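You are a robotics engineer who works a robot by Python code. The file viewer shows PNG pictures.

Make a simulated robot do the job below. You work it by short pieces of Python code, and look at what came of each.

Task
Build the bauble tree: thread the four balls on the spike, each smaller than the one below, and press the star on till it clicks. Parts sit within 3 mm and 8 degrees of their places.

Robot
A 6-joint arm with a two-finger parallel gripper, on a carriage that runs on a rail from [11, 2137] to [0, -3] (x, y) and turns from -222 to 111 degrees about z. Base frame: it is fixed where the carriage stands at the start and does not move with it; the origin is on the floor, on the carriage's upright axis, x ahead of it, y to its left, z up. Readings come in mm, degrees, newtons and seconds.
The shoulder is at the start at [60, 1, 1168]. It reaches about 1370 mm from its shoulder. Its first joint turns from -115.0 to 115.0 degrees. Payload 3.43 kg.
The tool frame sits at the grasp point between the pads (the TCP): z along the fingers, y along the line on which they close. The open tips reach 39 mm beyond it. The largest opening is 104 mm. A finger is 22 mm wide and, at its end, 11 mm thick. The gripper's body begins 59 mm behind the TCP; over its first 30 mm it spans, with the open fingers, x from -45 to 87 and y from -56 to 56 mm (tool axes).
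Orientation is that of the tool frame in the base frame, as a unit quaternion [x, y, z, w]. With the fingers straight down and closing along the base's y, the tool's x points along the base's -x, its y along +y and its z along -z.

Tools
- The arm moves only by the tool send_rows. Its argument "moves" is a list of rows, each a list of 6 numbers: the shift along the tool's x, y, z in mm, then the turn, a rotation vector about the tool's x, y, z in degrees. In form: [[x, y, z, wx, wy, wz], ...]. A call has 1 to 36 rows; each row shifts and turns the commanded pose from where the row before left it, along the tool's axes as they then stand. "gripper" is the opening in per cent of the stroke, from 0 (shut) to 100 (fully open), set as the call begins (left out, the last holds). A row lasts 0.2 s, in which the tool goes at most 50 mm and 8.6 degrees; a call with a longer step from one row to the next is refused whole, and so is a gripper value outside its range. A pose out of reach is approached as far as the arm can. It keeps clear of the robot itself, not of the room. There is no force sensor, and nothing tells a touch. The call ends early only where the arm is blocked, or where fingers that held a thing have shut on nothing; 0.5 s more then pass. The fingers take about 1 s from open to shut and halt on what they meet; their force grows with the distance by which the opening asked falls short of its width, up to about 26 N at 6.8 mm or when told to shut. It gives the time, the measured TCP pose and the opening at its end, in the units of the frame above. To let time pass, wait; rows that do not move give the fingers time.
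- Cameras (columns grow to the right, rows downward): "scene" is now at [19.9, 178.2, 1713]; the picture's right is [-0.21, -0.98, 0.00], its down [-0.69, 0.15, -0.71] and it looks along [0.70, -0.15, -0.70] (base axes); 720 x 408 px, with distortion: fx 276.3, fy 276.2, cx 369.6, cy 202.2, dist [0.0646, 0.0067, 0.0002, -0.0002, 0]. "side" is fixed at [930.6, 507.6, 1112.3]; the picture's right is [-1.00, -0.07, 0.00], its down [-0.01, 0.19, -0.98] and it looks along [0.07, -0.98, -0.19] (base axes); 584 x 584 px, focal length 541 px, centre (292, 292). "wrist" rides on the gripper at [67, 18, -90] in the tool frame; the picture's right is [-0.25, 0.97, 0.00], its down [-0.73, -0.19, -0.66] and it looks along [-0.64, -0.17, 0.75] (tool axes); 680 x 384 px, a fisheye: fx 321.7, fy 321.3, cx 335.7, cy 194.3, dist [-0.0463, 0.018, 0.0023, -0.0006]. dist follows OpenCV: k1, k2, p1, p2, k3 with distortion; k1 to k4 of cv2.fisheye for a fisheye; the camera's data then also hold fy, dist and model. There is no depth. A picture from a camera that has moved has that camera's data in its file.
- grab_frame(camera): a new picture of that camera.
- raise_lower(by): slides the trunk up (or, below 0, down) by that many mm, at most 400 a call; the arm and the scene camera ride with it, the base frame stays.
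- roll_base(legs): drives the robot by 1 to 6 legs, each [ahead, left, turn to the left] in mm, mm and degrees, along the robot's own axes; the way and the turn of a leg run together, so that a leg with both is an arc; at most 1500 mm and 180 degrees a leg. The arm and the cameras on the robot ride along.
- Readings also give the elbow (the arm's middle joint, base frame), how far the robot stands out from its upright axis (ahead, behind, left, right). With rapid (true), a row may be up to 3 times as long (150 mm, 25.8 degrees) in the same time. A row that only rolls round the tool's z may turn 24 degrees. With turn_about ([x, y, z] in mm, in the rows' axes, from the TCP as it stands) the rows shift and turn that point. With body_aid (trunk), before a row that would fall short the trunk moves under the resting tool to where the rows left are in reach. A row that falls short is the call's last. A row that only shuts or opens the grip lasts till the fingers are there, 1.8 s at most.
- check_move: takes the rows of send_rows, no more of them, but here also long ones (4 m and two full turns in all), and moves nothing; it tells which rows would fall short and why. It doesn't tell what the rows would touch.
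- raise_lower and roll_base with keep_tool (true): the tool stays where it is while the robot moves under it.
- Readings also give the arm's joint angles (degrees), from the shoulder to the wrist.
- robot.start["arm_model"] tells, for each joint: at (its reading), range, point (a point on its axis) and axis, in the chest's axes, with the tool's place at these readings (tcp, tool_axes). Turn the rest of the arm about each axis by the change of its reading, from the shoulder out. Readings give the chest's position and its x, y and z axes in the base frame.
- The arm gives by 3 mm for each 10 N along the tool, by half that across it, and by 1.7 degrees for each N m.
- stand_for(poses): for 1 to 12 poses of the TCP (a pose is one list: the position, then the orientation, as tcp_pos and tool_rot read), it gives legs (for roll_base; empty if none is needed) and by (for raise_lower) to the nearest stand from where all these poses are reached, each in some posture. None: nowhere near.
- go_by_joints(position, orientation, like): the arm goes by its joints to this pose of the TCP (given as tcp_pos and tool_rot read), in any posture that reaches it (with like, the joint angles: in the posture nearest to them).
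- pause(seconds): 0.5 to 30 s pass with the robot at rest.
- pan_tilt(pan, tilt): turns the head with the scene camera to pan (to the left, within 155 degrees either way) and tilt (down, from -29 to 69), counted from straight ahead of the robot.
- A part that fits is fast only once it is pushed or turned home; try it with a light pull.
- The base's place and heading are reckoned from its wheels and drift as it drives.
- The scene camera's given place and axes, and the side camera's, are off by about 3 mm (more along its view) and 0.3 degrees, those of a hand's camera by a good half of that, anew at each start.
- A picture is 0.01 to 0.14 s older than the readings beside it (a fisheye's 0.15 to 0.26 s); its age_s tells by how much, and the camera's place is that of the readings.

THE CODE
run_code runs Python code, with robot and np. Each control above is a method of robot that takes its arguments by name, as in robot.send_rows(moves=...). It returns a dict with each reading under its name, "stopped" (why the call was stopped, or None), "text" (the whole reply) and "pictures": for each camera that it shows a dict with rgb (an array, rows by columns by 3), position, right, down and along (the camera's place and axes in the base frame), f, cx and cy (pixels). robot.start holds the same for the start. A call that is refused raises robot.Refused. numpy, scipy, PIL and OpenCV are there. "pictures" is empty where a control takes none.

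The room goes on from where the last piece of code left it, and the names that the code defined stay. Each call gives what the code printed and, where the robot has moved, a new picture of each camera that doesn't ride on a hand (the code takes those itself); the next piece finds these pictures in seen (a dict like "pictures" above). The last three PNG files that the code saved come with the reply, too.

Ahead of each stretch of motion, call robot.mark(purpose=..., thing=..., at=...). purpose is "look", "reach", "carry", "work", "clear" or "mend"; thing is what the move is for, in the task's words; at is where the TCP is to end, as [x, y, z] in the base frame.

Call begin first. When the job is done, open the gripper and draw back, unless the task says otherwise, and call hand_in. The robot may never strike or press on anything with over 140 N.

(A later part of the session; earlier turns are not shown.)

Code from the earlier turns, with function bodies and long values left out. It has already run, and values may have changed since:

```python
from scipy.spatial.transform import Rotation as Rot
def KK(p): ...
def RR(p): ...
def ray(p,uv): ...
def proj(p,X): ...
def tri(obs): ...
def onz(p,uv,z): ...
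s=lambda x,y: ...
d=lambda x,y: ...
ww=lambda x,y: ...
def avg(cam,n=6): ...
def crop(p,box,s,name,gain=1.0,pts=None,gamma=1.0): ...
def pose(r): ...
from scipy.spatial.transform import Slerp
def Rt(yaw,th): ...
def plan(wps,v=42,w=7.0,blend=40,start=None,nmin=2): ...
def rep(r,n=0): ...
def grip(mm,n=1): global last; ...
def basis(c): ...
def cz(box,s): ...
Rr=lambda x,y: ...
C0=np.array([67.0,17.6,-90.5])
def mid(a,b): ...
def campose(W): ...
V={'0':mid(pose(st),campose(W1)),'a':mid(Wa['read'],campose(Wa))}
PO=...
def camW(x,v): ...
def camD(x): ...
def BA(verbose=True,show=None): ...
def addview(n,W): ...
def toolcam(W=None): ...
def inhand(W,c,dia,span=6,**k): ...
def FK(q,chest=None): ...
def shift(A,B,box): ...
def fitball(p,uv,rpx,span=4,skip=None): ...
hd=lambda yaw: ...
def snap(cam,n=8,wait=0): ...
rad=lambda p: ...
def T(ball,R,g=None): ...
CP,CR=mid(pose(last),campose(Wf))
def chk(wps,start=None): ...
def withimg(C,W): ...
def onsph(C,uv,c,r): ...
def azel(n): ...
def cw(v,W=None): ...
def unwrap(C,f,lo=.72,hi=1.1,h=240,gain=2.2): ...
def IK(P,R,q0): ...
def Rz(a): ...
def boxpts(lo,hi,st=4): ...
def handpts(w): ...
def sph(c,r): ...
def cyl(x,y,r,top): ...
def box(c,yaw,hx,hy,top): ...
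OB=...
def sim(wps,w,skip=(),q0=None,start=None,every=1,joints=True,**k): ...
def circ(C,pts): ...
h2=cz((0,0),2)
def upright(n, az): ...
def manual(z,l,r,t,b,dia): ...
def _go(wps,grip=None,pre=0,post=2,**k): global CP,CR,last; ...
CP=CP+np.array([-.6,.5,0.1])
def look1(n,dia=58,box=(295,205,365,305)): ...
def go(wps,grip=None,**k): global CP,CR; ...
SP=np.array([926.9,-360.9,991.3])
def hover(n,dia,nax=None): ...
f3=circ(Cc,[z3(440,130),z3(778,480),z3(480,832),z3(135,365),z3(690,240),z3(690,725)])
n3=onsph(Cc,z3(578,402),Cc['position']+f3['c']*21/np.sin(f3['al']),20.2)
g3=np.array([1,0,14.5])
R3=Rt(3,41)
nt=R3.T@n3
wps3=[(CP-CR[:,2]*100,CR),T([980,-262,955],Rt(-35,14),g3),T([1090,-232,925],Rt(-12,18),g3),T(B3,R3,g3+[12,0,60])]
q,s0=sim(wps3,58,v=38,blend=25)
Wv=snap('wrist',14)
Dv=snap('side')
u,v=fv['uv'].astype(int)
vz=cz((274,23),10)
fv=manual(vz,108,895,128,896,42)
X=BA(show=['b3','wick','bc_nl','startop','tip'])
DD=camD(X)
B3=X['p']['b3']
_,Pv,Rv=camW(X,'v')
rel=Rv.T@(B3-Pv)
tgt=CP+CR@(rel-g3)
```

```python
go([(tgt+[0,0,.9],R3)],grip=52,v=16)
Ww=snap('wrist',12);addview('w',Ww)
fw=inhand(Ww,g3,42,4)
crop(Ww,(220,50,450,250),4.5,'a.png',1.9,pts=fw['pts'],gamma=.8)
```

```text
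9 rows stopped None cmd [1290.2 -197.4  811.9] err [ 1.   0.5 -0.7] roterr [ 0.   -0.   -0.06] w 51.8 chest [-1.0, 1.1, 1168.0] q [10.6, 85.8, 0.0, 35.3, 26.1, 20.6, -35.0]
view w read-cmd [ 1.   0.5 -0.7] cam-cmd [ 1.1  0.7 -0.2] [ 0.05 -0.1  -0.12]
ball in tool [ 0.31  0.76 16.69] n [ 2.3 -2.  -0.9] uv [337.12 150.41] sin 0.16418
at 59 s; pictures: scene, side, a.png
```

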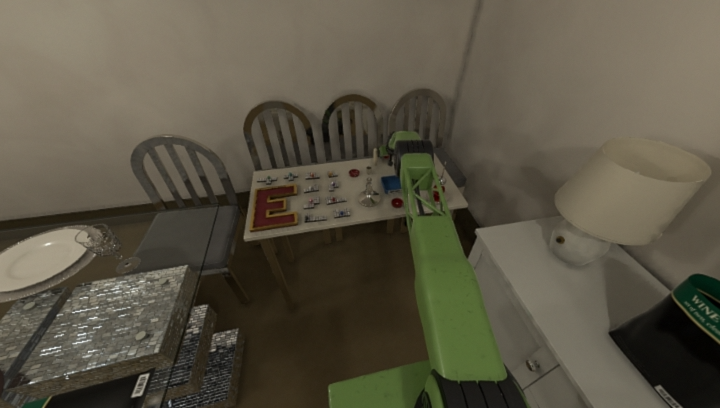

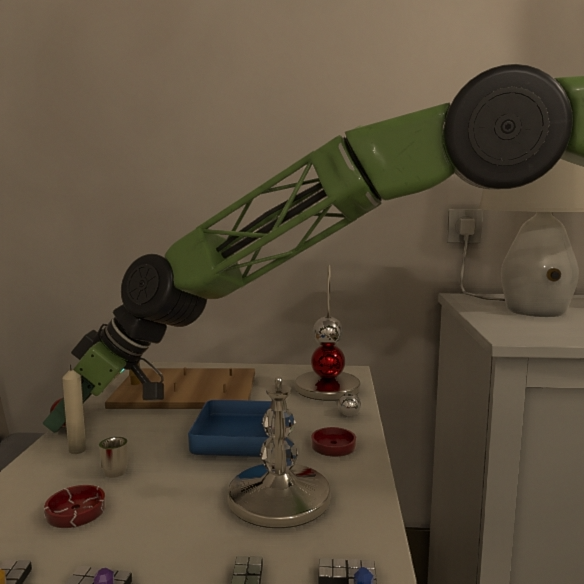

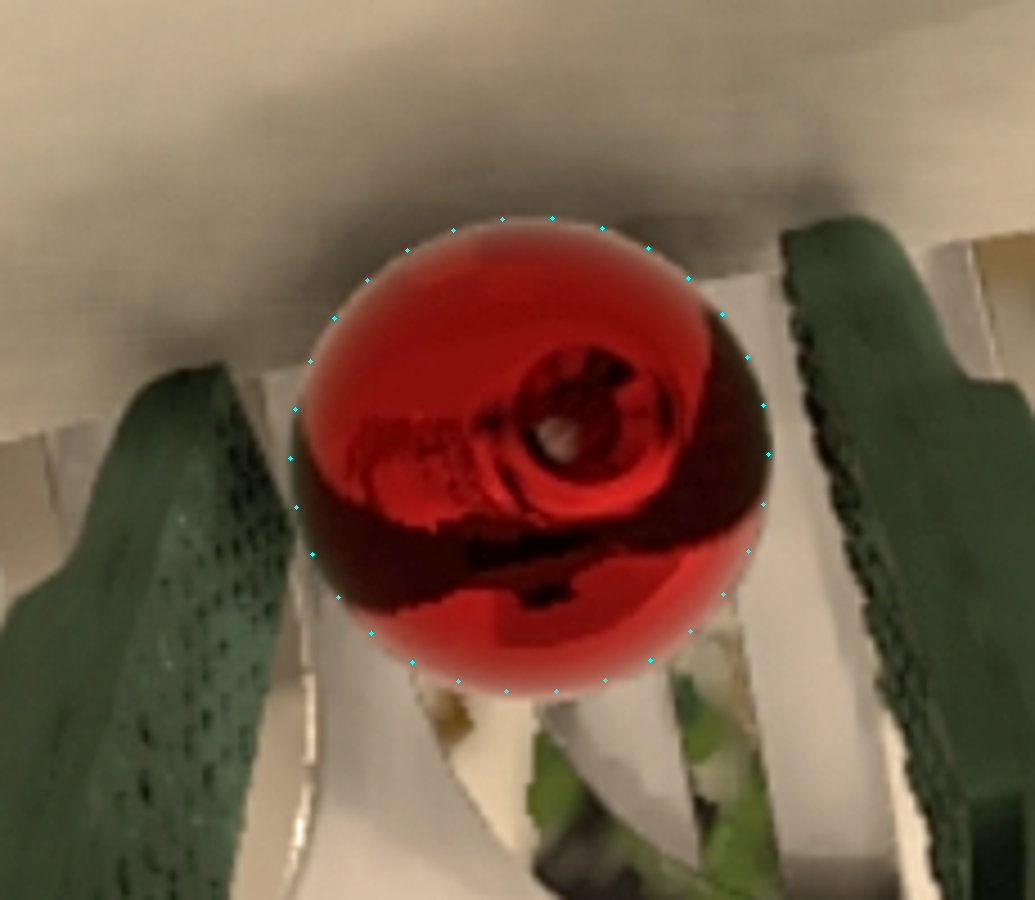

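```python
wz=cz((220,50),4.5);fw=manual(wz,290,775,214,702,42)
grip(34,2)
Wx=snap('wrist',14);addview('x',Wx);fx=inhand(Wx,fw['X'],42,2.5)
crop(Wx,(270,88,400,218),8,'a.png',2,gamma=.75)
```

```text
manual [ 1.4   1.32 14.36]
0 rows stopped None cmd [1290.2 -197.4  811.9] err [ 1.   0.5 -0.8] roterr [ 0.   -0.   -0.06] w 41.6 chest [-1.0, 1.1, 1168.0] q [10.6, 85.8, 0.0, 35.3, 26.1, 20.6, -35.0]
view x read-cmd [ 1.   0.5 -0.8] cam-cmd [ 1.1  0.7 -0.3] [ 0.05 -0.09 -0.12]
ball in tool [ 2.07  0.61 12.83] n [-2.2  1.1  0.7] uv [335.64 152.27] sin 0.16968
at 60 s; pictures: scene, side, a.png
```

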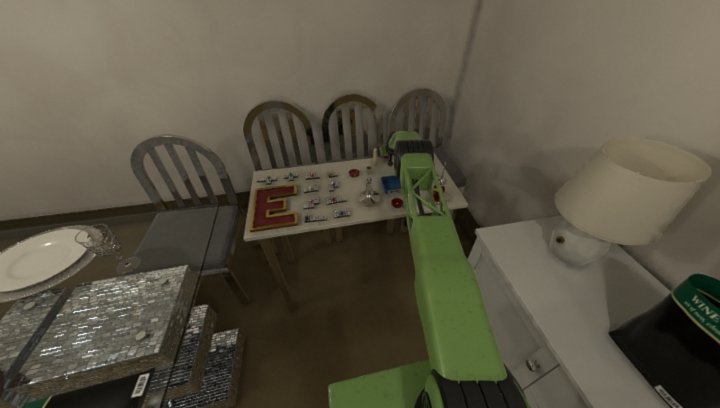

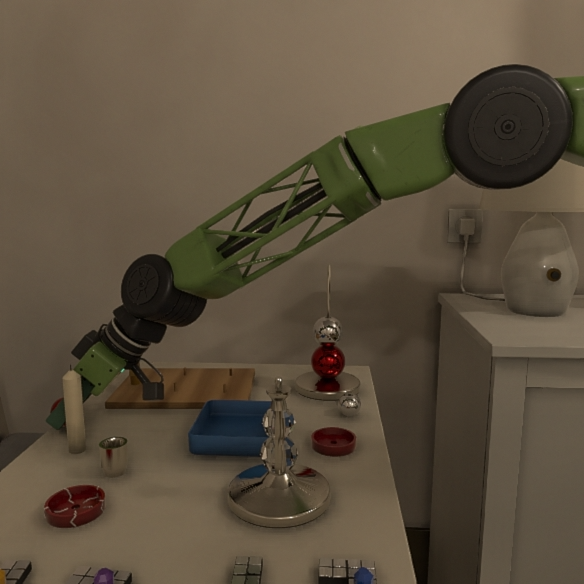

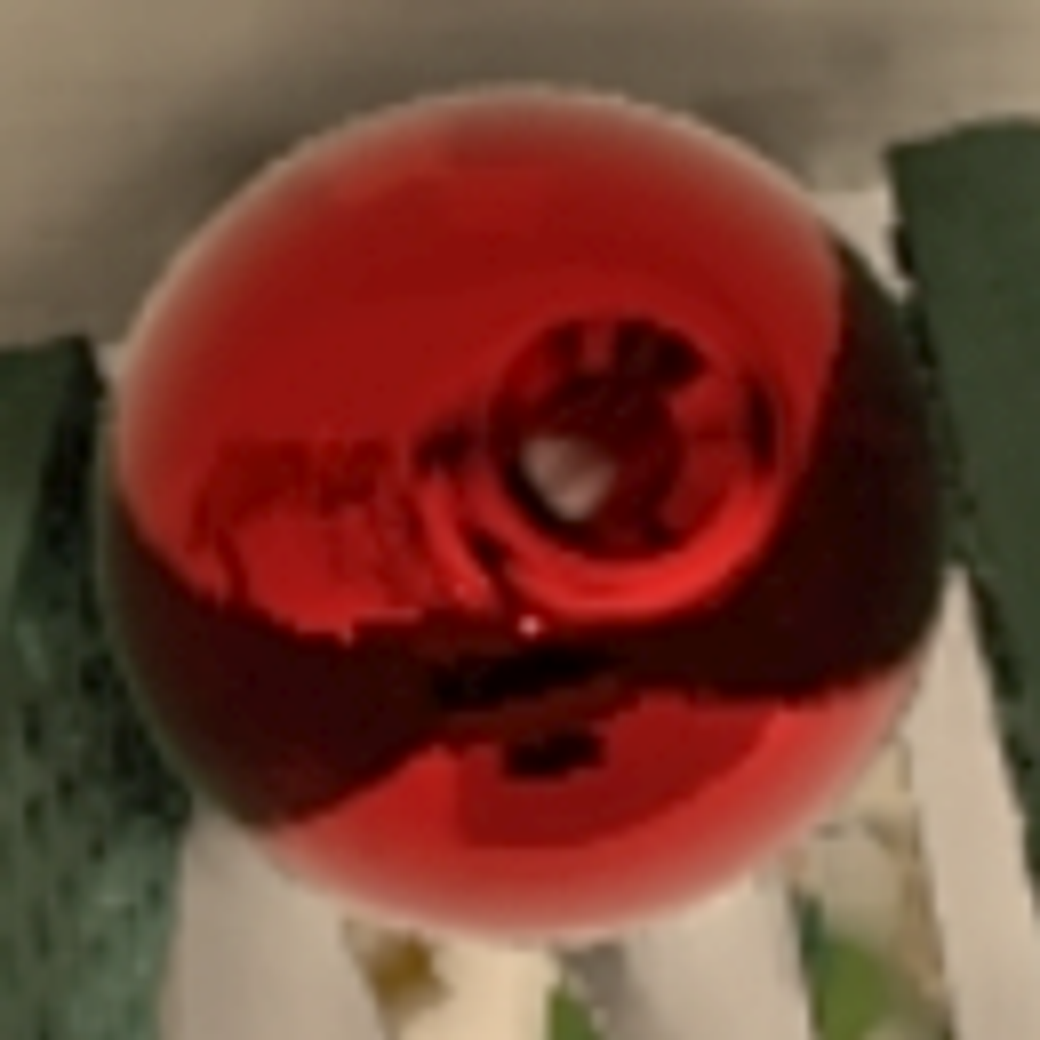

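```python
xz=cz((270,88),8);fx=manual(xz,93,957,80,950,42);gb=np.array([1.0,0.15,14.5])
nt=onsph(toolcam(),xz(628,451),fx['X'],20.15);print(nt,R3.T@n3)
Rp=upright(nt,-130);Rm=Slerp([0,1],Rot.from_matrix([CR,Rp]));b0=CP+CR@gb
wps=[T(b0+[-35,-6,65],CR),T([1190,-240,945],Rm(.2).as_matrix()),T([985,-338,1043],Rm(.9).as_matrix()),T(SP+[-.5,1.3,35],Rp)]
q,s0=sim(wps,42,skip=['b3'],v=25,blend=20)
robot.mark(purpose='carry',thing='third ball',at=list(T([927,-361,928],Rp)[0]))
go(wps,v=25,blend=20)
Wy,Dy=hover('y',42)
crop(Wy,(270,88,400,218),8,'c.png',2,gamma=.75)
```

```text
manual [ 1.63  0.29 13.98]
[ 0.56800166  0.36378593 -0.73826412] [ 0.57664026  0.35663376 -0.73504991]
24 rows; near: [((11.6, 'f+', 0), 'table'), ((12.5, 'body', 0), 'candle'), ((15.0, 'f-', 23), 'spike'), ((26.6, 'f-', 0), 'board')]
 qmin [ 11.  60.  37. -39.  17. -77.   0.] qmax [ 15.  85.  71.  35.  77. -36.   0.] end [ 14.  60.  71. -39.  74. -77.   0.] maxstep [1. 3. 5. 5. 5. 4. 0.]
26 rows stopped None cmd [ 932.8 -351.3 1036.4] err [ 0.6 -1.1  0.5] roterr [-0.08  0.14  0.21] w 41.6 chest [-0.9, 1.1, 1168.0] q [14.0, 60.4, 0.0, 71.6, -39.2, 74.1, -76.8]
view y read-cmd [ 0.6 -1.1  0.5] cam-cmd [-0.4 -1.  -0.1] [-0.09  0.06  0.05]
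ball in tool [ 0.18  0.07 16.47] n [ 0.3 -1.  -0.9] uv [335.52 151.34] sin 0.1642
ball world (kin) [ 926.5 -360.3 1026.4] off [-0.4  0.6 35.1]
at 66 s; pictures: scene, side, a.png, b.png, c.png
```

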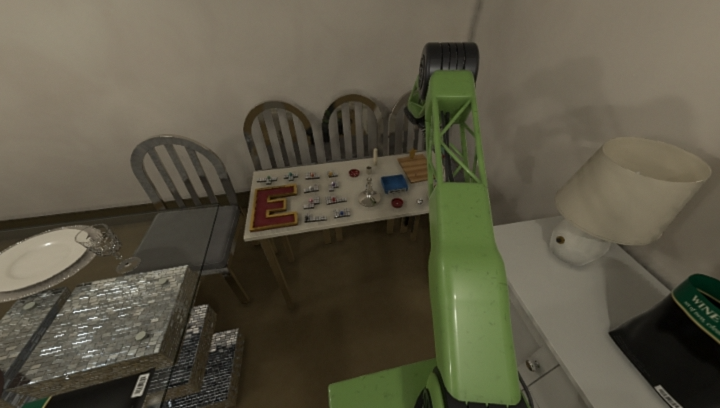

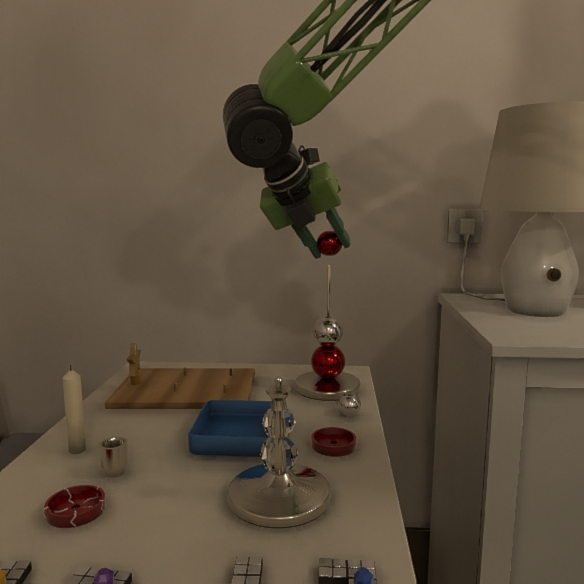

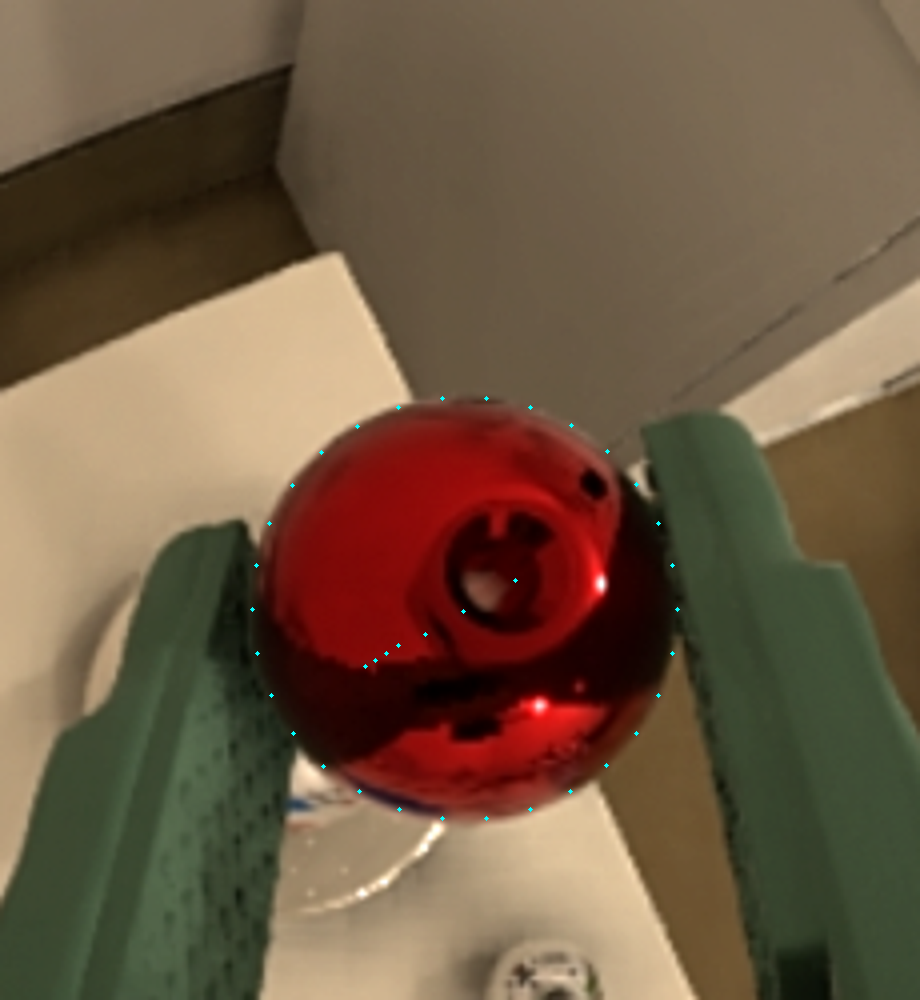

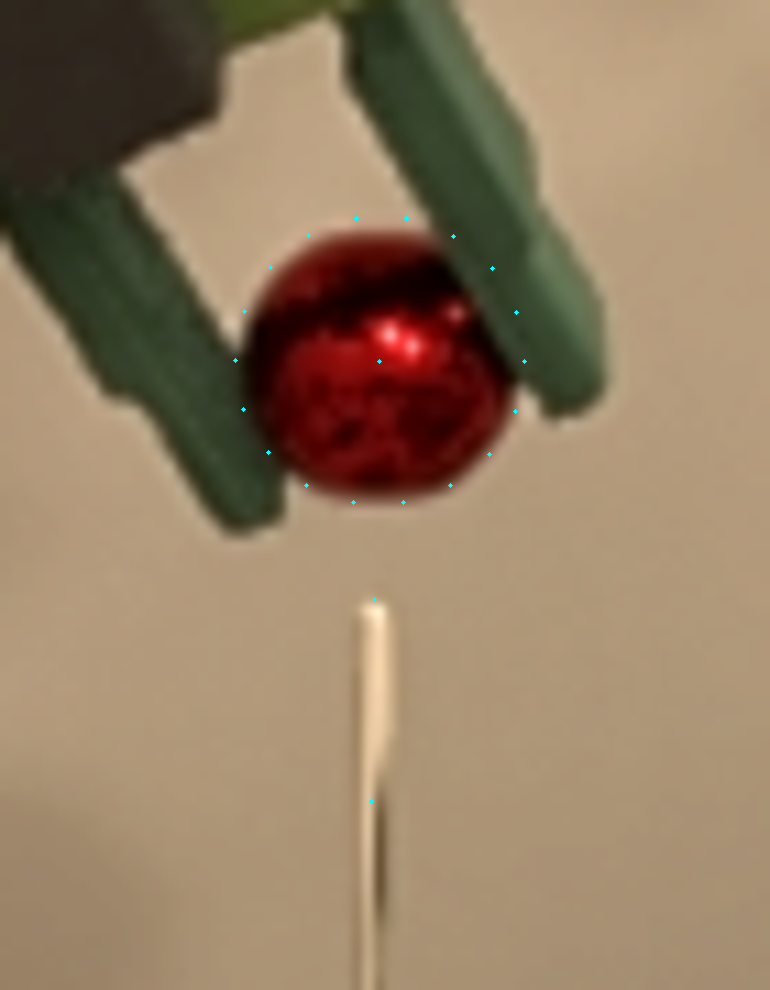

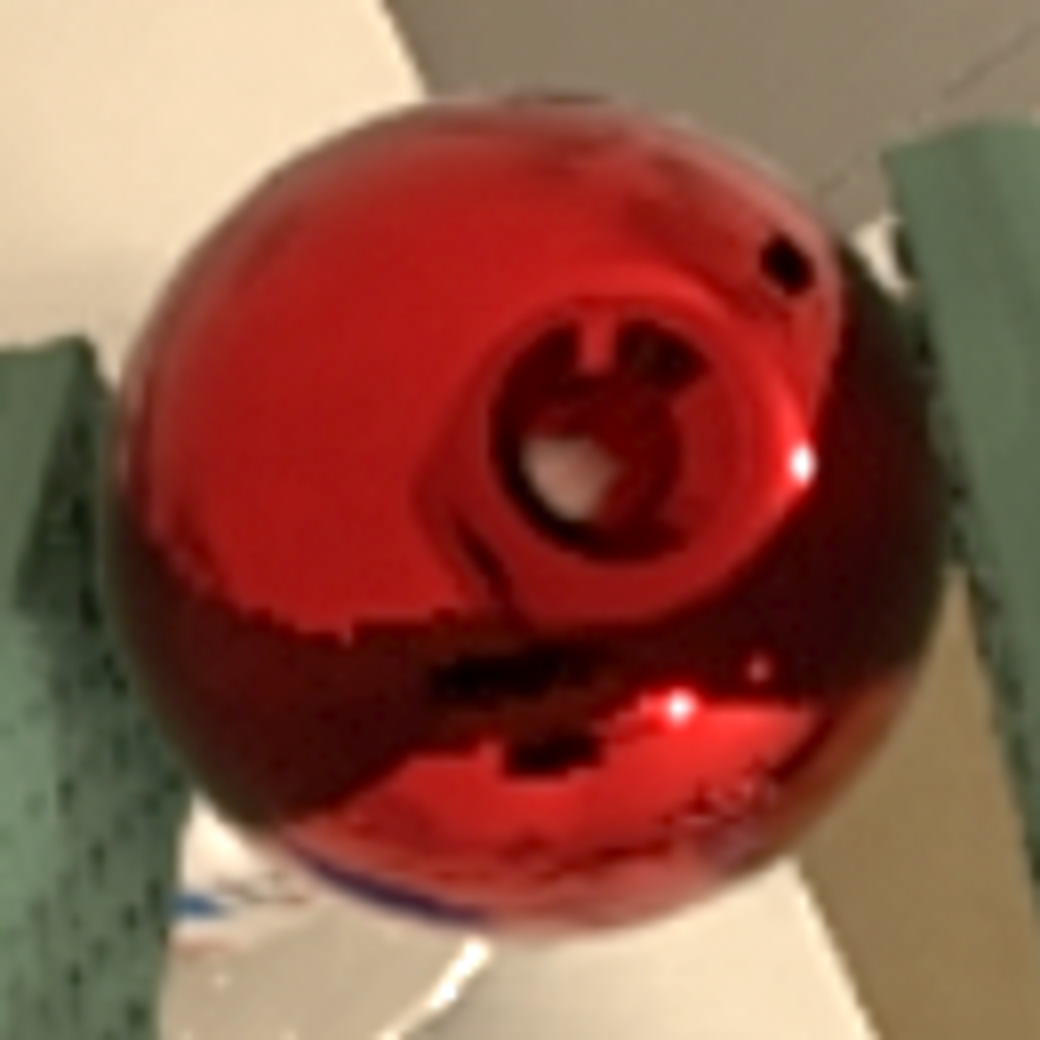

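```python
nt=onsph(toolcam(),xz(622,443),fx['X'],20.15);Rp=upright(nt,-130)
b=CP+CR@gb+[.6,-.5,0]
go([T(b+[0,0,-11],Rp),T(b+[0,0,-21],Rp)],v=9,blend=3)
Wz,Dz=hover('z',42)
```

```text
7 rows stopped None cmd [ 933.5 -351.7 1015.2] err [0.6 0.5 0.1] roterr [-0.1   0.09  0.05] w 41.6 chest [-1.1, 1.0, 1168.0] q [13.9, 61.9, 0.0, 71.3, -39.9, 73.7, -74.3]
view z read-cmd [0.6 0.5 0.1] cam-cmd [ 0.6 -1.2 -1.4] [-0.15 -0.03  0.05]
ball in tool [-0.    0.01 16.71] n [ 0.3 -1.  -1. ] uv [335.49 151.41] sin 0.16382
ball world (kin) [ 927.4 -360.3 1004.9] off [ 0.5  0.6 13.6]
at 67 s; pictures: scene, side, a.png, b.png
```

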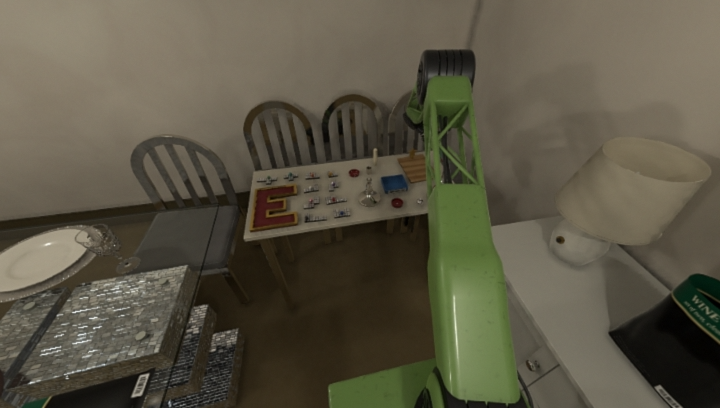

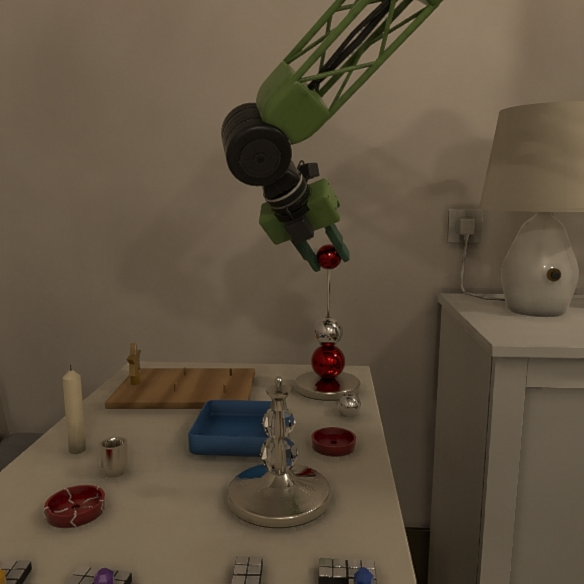

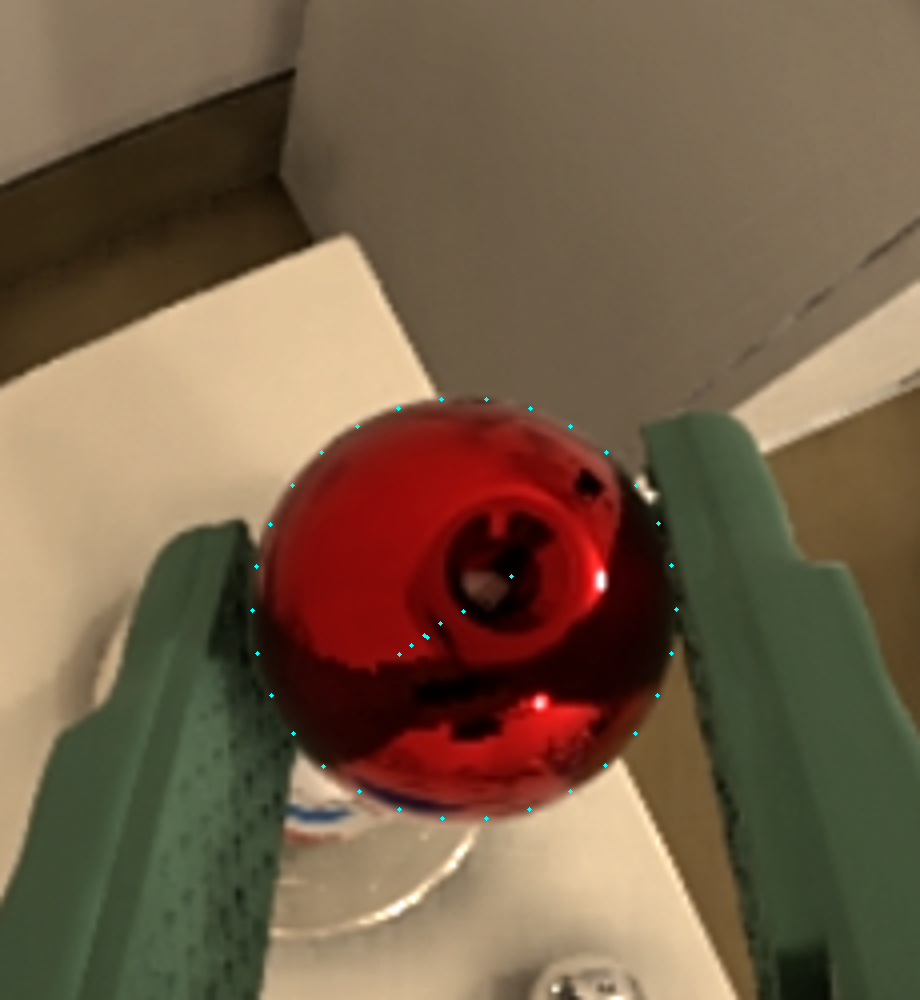

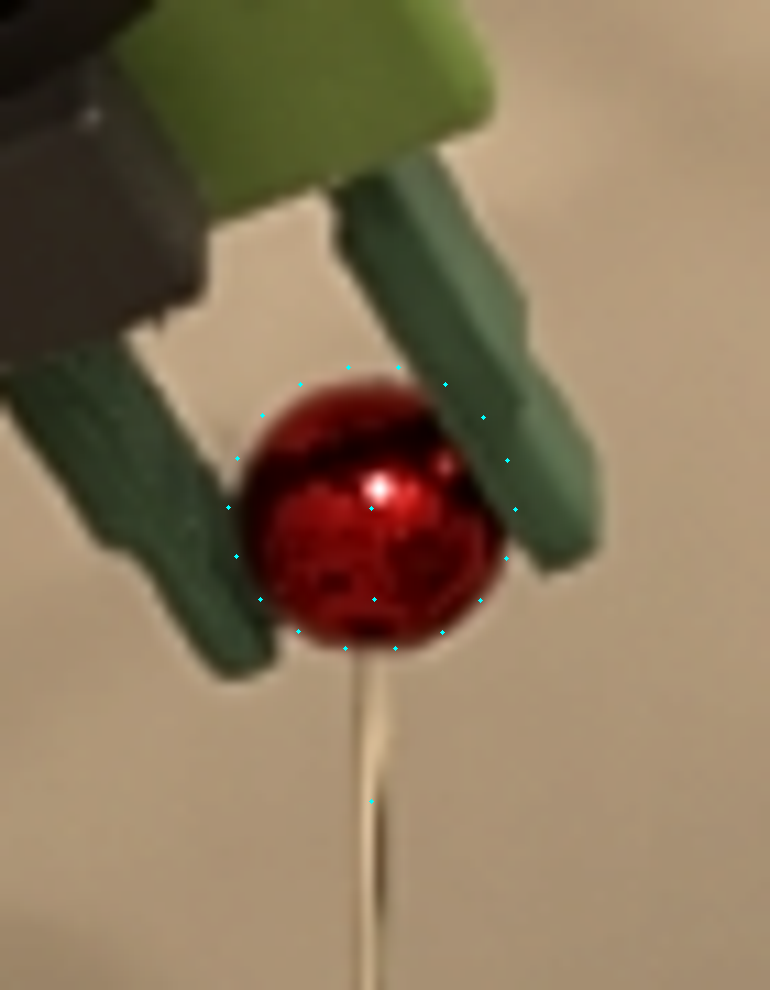

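```python
tgt=CP+[-.2,-.3,-74]
sim([(tgt,CR)],42,skip=['b3'],v=20,joints=False);sim([(tgt,CR)],50,skip=['b3'],v=20,joints=False)
go([(tgt,CR)],v=20)
Wa2,Da2=look1('a2',42,box=(280,250,380,400))
B4=X['p']['b4'].copy();print(B4,X['p']['h4'])
OB.update(b3=sph((927,-361,925),21),b4=sph(B4,17),table=box((1082,110),0,237,600,779))
g4=np.array([0.5,0,14.8])
for yaw,th in ((60,-9),(40,-10)):
    R4=Rt(yaw,th)
    wps4=[(CP-CR[:,2]*90,CR),T([925,-245,960],R4,g4),T(B4,R4,g4+[0,0,55])]
    q,s0=sim(wps4,50,v=35,blend=25)
    q,s0=sim([T(B4,R4,g4)],41,q0=q,start=s0,v=15)
    q,s0=sim([T(B4+[0,0,200],R4,g4),T([905,-295,1035],R4,g4),T(SP+[0,0,32],R4,g4),T([927,-361,961],R4,g4)],34,q0=q,start=s0,skip=['b4'],blend=5)
    print(chk(wps4+[T(B4,R4,g4),T([905,-295,1035],R4,g4),T(SP+[0,0,32],R4,g4),T([927,-361,961],R4,g4)]))
```

```text
6 rows; near: [((4.8, 'f-', 5), 'b2'), ((10.3, 'f+', 5), 'spike')]
6 rows; near: [((4.3, 'f-', 5), 'b2'), ((13.7, 'f+', 3), 'spike')]
8 rows stopped None cmd [ 933.3 -352.   941.2] err [1.3 0.2 0.9] roterr [-0.1   0.09  0.05] w 41.6 chest [-1.0, 1.1, 1168.0] q [13.9, 66.4, 0.0, 70.7, -40.6, 70.8, -71.8]
view a2 read-cmd [1.3 0.2 0.9] cam-cmd [ 0.7 -0.4 -0.3] [-0.   -0.   -0.06]
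ball in tool [-0.52 -0.03 17.31] n [ 0.5 -0.7 -1.3] uv [335.72 151.66] sin 0.16282
ball world (kin) [ 927.5 -360.4  931.5]
[ 893.74599863 -257.68576471  794.7791715 ] [ 893.91596958 -258.02869693  809.88222882]
14 rows; near: [((1.7, 'f-', 0), 'b3'), ((14.0, 'f+', 0), 'spike'), ((14.0, 'f-', 0), 'b2'), ((30.8, 'f-', 13), 'b4')]
 qmin [ 11.  56.  67. -40.  32. -74.   0.] qmax [ 14.  66.  91. -14.  76. -60.   0.] end [ 14.  61.  91. -17.  32. -60.   0.] maxstep [1. 2. 4. 4. 7. 3. 0.]
6 rows; near: [((1.5, 'f+', 5), 'table'), ((3.5, 'f+', 3), 'b4'), ((21.3, 'f-', 5), 'disc')]
 qmin [ 14.  62.  90. -18.  29. -60.   0.] qmax [ 15.  65.  91. -17.  31. -59.   0.] end [ 15.  65.  90. -18.  29. -59.   0.] maxstep [0. 1. 0. 0. 1. 0. 0.]
12 rows; near: [((8.6, 'f+', 11), 'b3'), ((14.3, 'f-', 9), 'spike'), ((16.1, 'f+', 0), 'table'), ((23.7, 'f-', 0), 'disc')]
 qmin [ 15.  51.  81. -18.  29. -72.   0.] qmax [ 20.  64.  92. -12.  47. -59.   0.] end [ 20.  57.  81. -13.  44. -71.   0.] maxstep [2. 3. 4. 1. 3. 3. 0.]
every row is in reach
16 rows; near: [((1.6, 'f-', 0), 'b3'), ((13.7, 'f-', 0), 'b2'), ((14.0, 'f+', 0), 'spike'), ((30.8, 'f-', 15), 'b4')]
 qmin [ 11.  57.  66. -40.  37. -74.   0.] qmax [ 15.  66.  88. -12.  77. -43.   0.] end [ 15.  62.  88. -14.  37. -43.   0.] maxstep [1. 2. 3. 4. 5. 4. 0.]
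6 rows; near: [((1.4, 'f-', 5), 'table'), ((3.5, 'f+', 3), 'b4'), ((17.8, 'f-', 5), 'disc'), ((28.3, 'body', 5), 'b2')]
 qmin [ 15.  62.  88. -15.  33. -43.   0.] qmax [ 15.  66.  88. -14.  36. -42.   0.] end [ 15.  66.  88. -15.  33. -42.   0.] maxstep [0. 1. 0. 0. 1. 0. 0.]
12 rows; near: [((8.5, 'f+', 11), 'b3'), ((14.3, 'f-', 9), 'spike'), ((16.0, 'f-', 0), 'table'), ((21.2, 'f-', 0), 'disc'), ((27.8, 'body', 0), 'b2')]
 qmin [ 15.  52.  78. -15.  34. -53.   0.] qmax [ 21.  65.  90. -11.  52. -42.   0.] end [ 21.  58.  79. -12.  49. -52.   0.] maxstep [2. 3. 4. 1. 3. 2. 0.]
every row is in reach
at 69 s; pictures: scene, side, a.png, b.png
```

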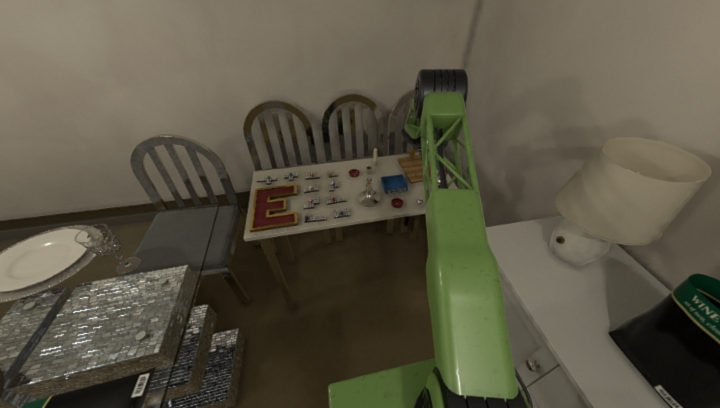

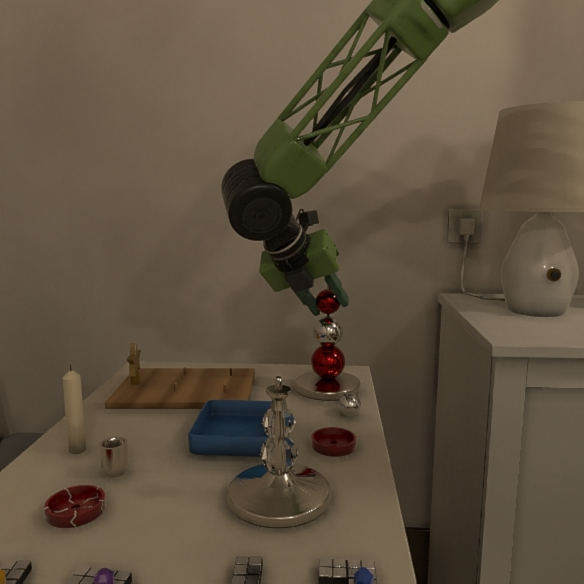

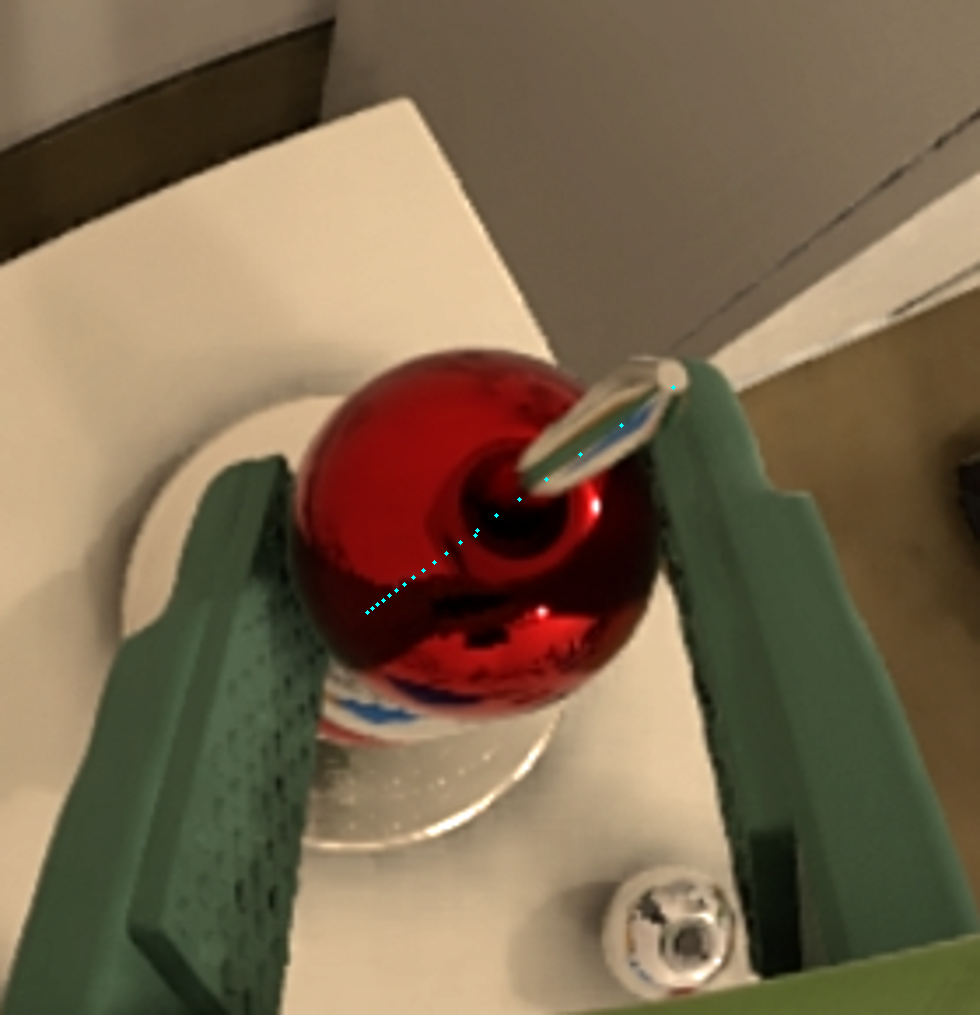

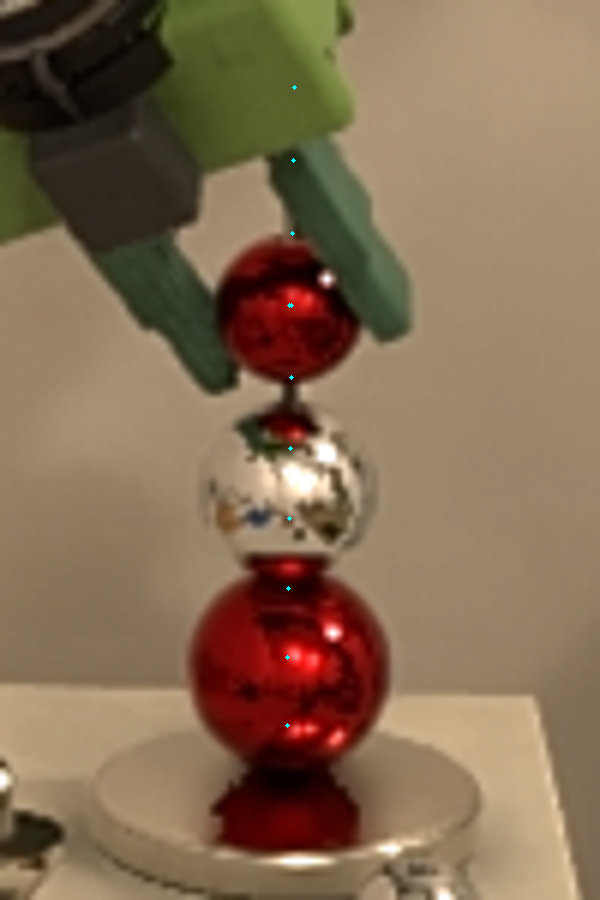

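```python
R4=Rt(55,-9)
wps4=[(CP-CR[:,2]*90,CR),T([925,-245,960],R4,g4),T(B4,R4,g4+[0,0,45])]
robot.mark(purpose='clear',thing='third ball',at=list(wps4[0][0]))
grip(52,1)
robot.mark(purpose='reach',thing='smallest ball',at=list(T(B4,R4,g4)[0]))
go(wps4,v=35,blend=25)
Wb2=snap('wrist',14);Db2=snap('side');addview('b2',Wb2)
f4=inhand(Wb2,g4+[0,0,45],34,4)
u,v=f4['uv'].astype(int); print(u-50,v-50)
crop(Wb2,(u-50,v-50,u+50,v+50),10,'a.png',1.6,pts=f4['pts'])
crop(Db2,(280,250,400,430),6,'b.png',1.7,pts=proj(DD,[SP,(927,-361,827.8),(927,-361,880.5),(927,-361,925),B4]))
```

```text
0 rows stopped None cmd [ 933.3 -352.   941.2] err [1.3 0.3 1. ] roterr [-0.1   0.09  0.05] w 52.7 chest [-1.0, 1.1, 1168.0] q [13.9, 66.3, 0.0, 70.7, -40.6, 70.8, -71.8]
17 rows stopped None cmd [ 899.4 -249.6  853.8] err [ 2.1 -0.4 -0.2] roterr [-0.3   0.16  0.09] w 52.7 chest [-1.0, 1.1, 1168.0] q [14.5, 62.2, 0.0, 89.7, -16.4, 32.4, -55.3]
view b2 read-cmd [ 2.1 -0.4 -0.2] cam-cmd [ 2.6 -0.4 -0.6] [-0.31  0.15 -0.1 ]
ball in tool [-6.21 -0.72 71.79] n [ 1.8  1.8 -2.7] uv [336.97 106.54] sin 0.09478
286 56
at 73 s; pictures: scene, side, a.png, b.png
```

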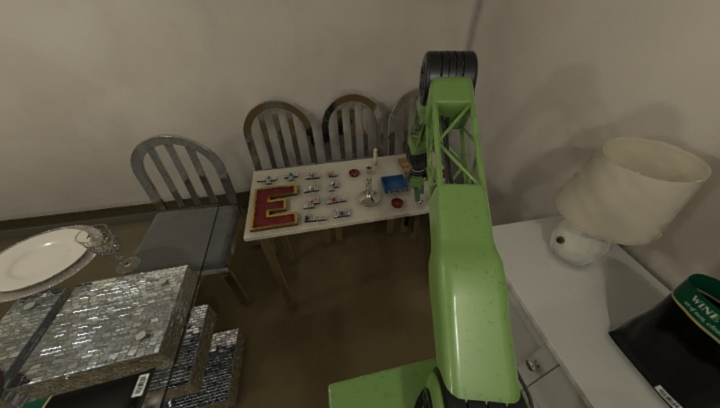

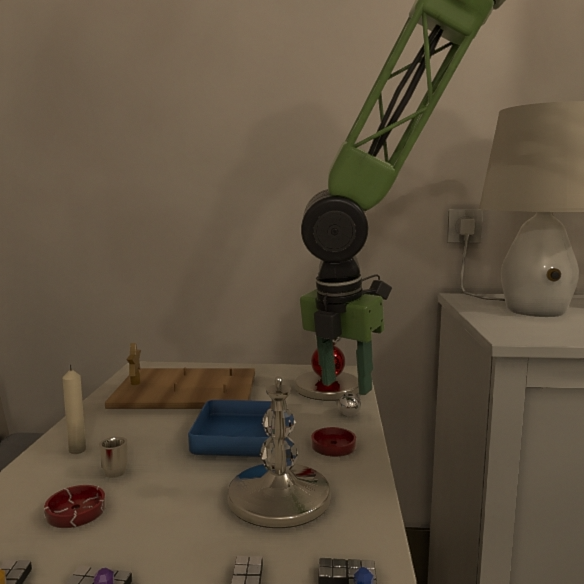

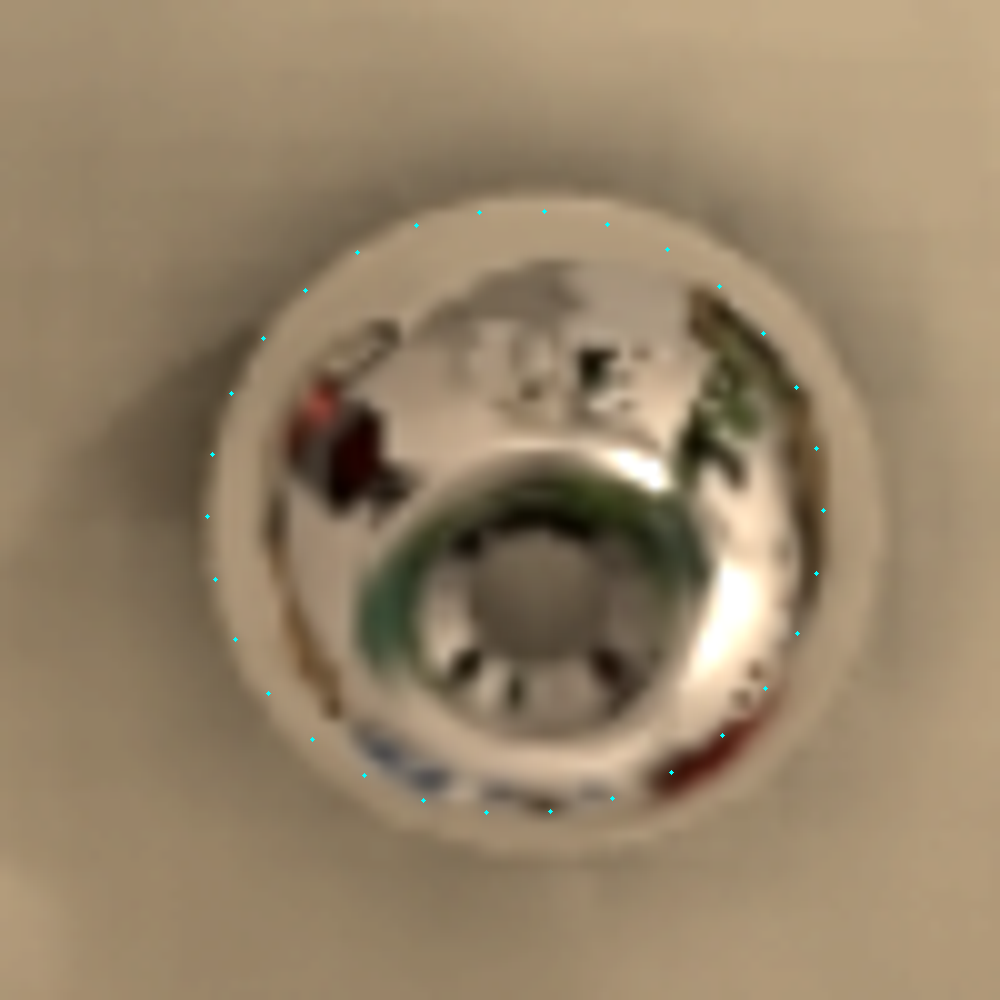

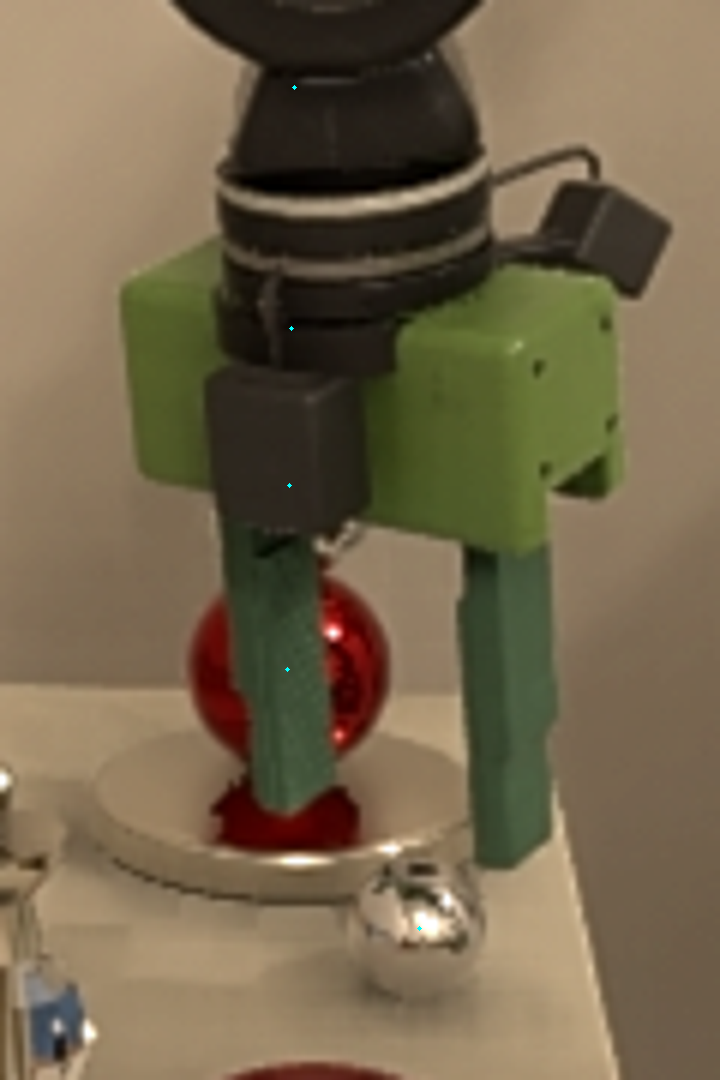

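```python
z4=cz((286,56),10);f4=manual(z4,203,887,188,858,34)
C4=cw('b2');B4n,e=tri([(C4,f4['uv']),(DD,cz((280,250),6)(417,930))]);print(B4n,e,2*np.sin(f4['al'])*np.linalg.norm(B4n-C4['position']))
print(azel(onsph(C4,z4(545,622),C4['position']+ray(C4,f4['uv'])*17/np.sin(f4['al']),15.9)))
rel=V['b2'][1].T@(B4n-V['b2'][0]);print(rel)
tgt=CP+CR@(rel-g4)+[0,0,.5];print(tgt-T(B4,R4,g4)[0])
assert np.linalg.norm(tgt-T(B4,R4,g4)[0])<4
go([(tgt,R4)],grip=41,v=16)
Wc2=snap('wrist',12);addview('c2',Wc2)
crop(Wc2,(260,85,410,220),7,'a.png',1.6,pts=proj(toolcam(),g4))
```

```text
manual [ 0.27  2.43 55.49]
[ 894.4 -255.4  795.3] [array([ 0.2, -0.2]), array([-0.1, -0. ])] 34.75334184448589
[121.4  88.4]
[-1.15147351  2.23041237 58.77851574]
[-0.7998079   2.74636125  1.25056072]
8 rows stopped None cmd [ 894.6 -252.6  810.6] err [1.6 1.2 0.3] roterr [ 0.06 -0.04  0.08] w 41.4 chest [-0.9, 1.1, 1168.0] q [14.8, 65.0, 0.0, 89.5, -17.1, 29.8, -54.7]
view c2 read-cmd [1.6 1.2 0.3] cam-cmd [ 0.7  0.2 -0.5] [0.07 0.02 0.1 ]
at 75 s; pictures: scene, side, a.png
```

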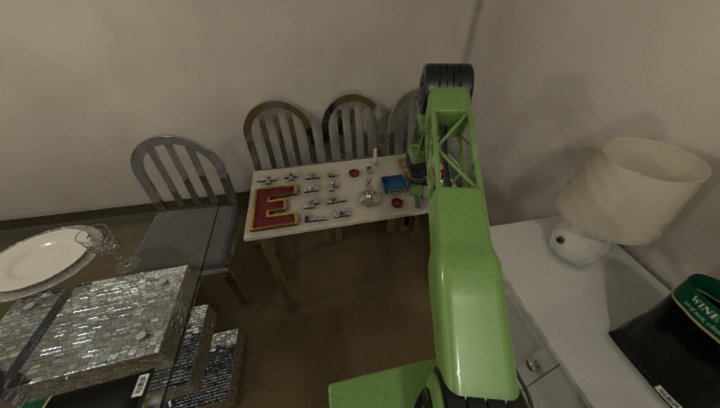

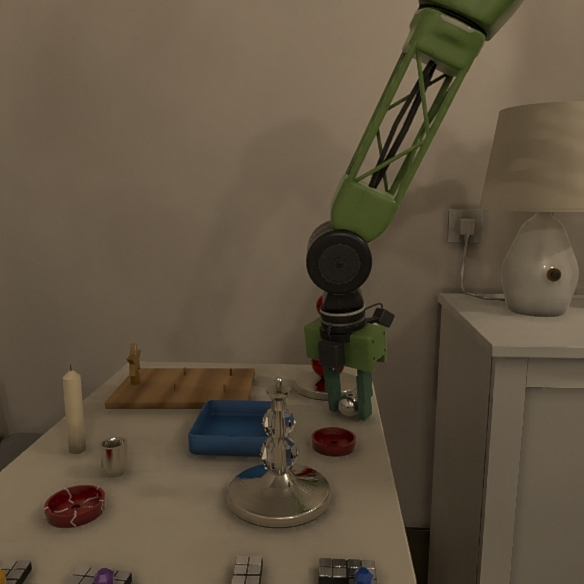

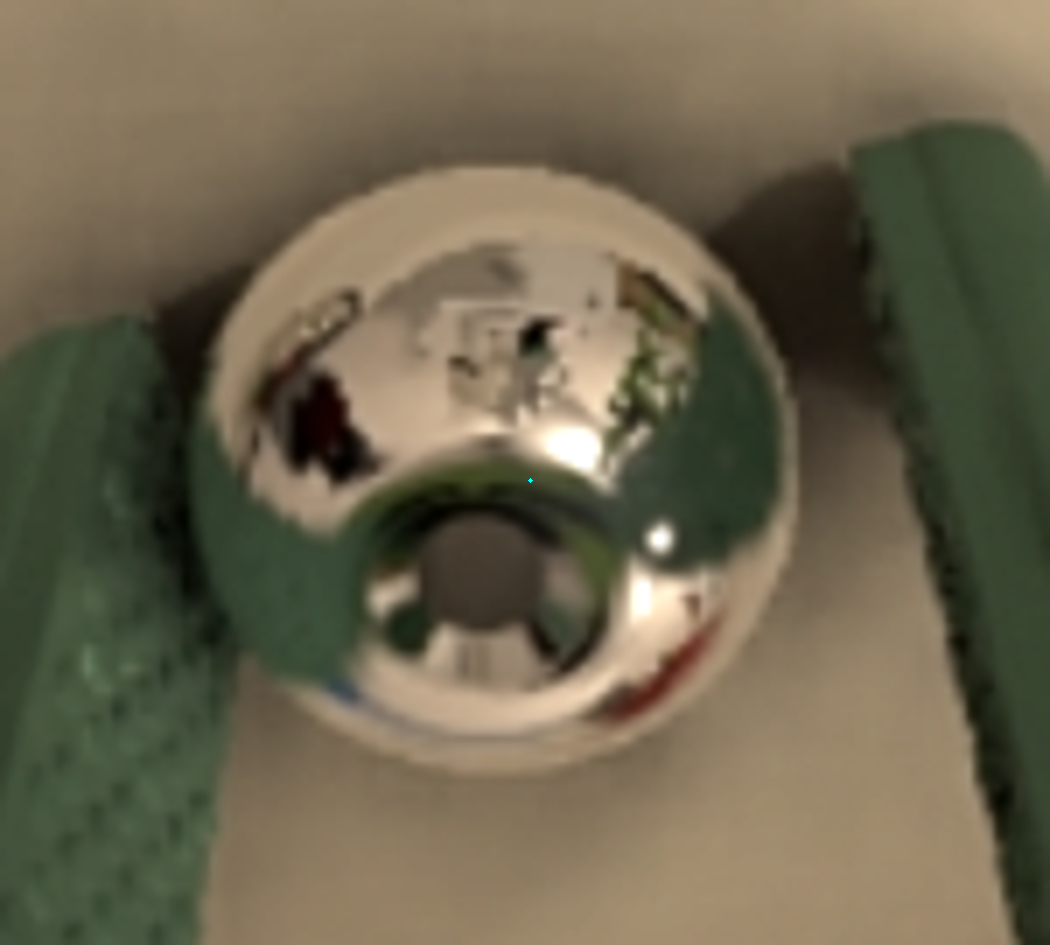

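```python
z5=cz((260,85),7);f5=manual(z5,187,800,163,779,34)
grip(26,2)
Wd2=snap('wrist',12);addview('d2',Wd2)
crop(Wd2,(260,85,410,220),7,'a.png',1.6,pts=proj(toolcam(),[g4,g4+15.9*CR.T@[0,0,1]]))
```

```text
manual [ 2.28 -1.6  13.79]
0 rows stopped None cmd [ 894.6 -252.6  810.6] err [1.5 1.2 0.4] roterr [ 0.06 -0.04  0.08] w 33.7 chest [-1.0, 1.1, 1168.0] q [14.8, 65.0, 0.0, 89.6, -17.2, 29.8, -54.7]
view d2 read-cmd [1.5 1.2 0.4] cam-cmd [ 0.6  0.1 -0.4] [0.07 0.02 0.1 ]
at 76 s; pictures: scene, side, a.png
```

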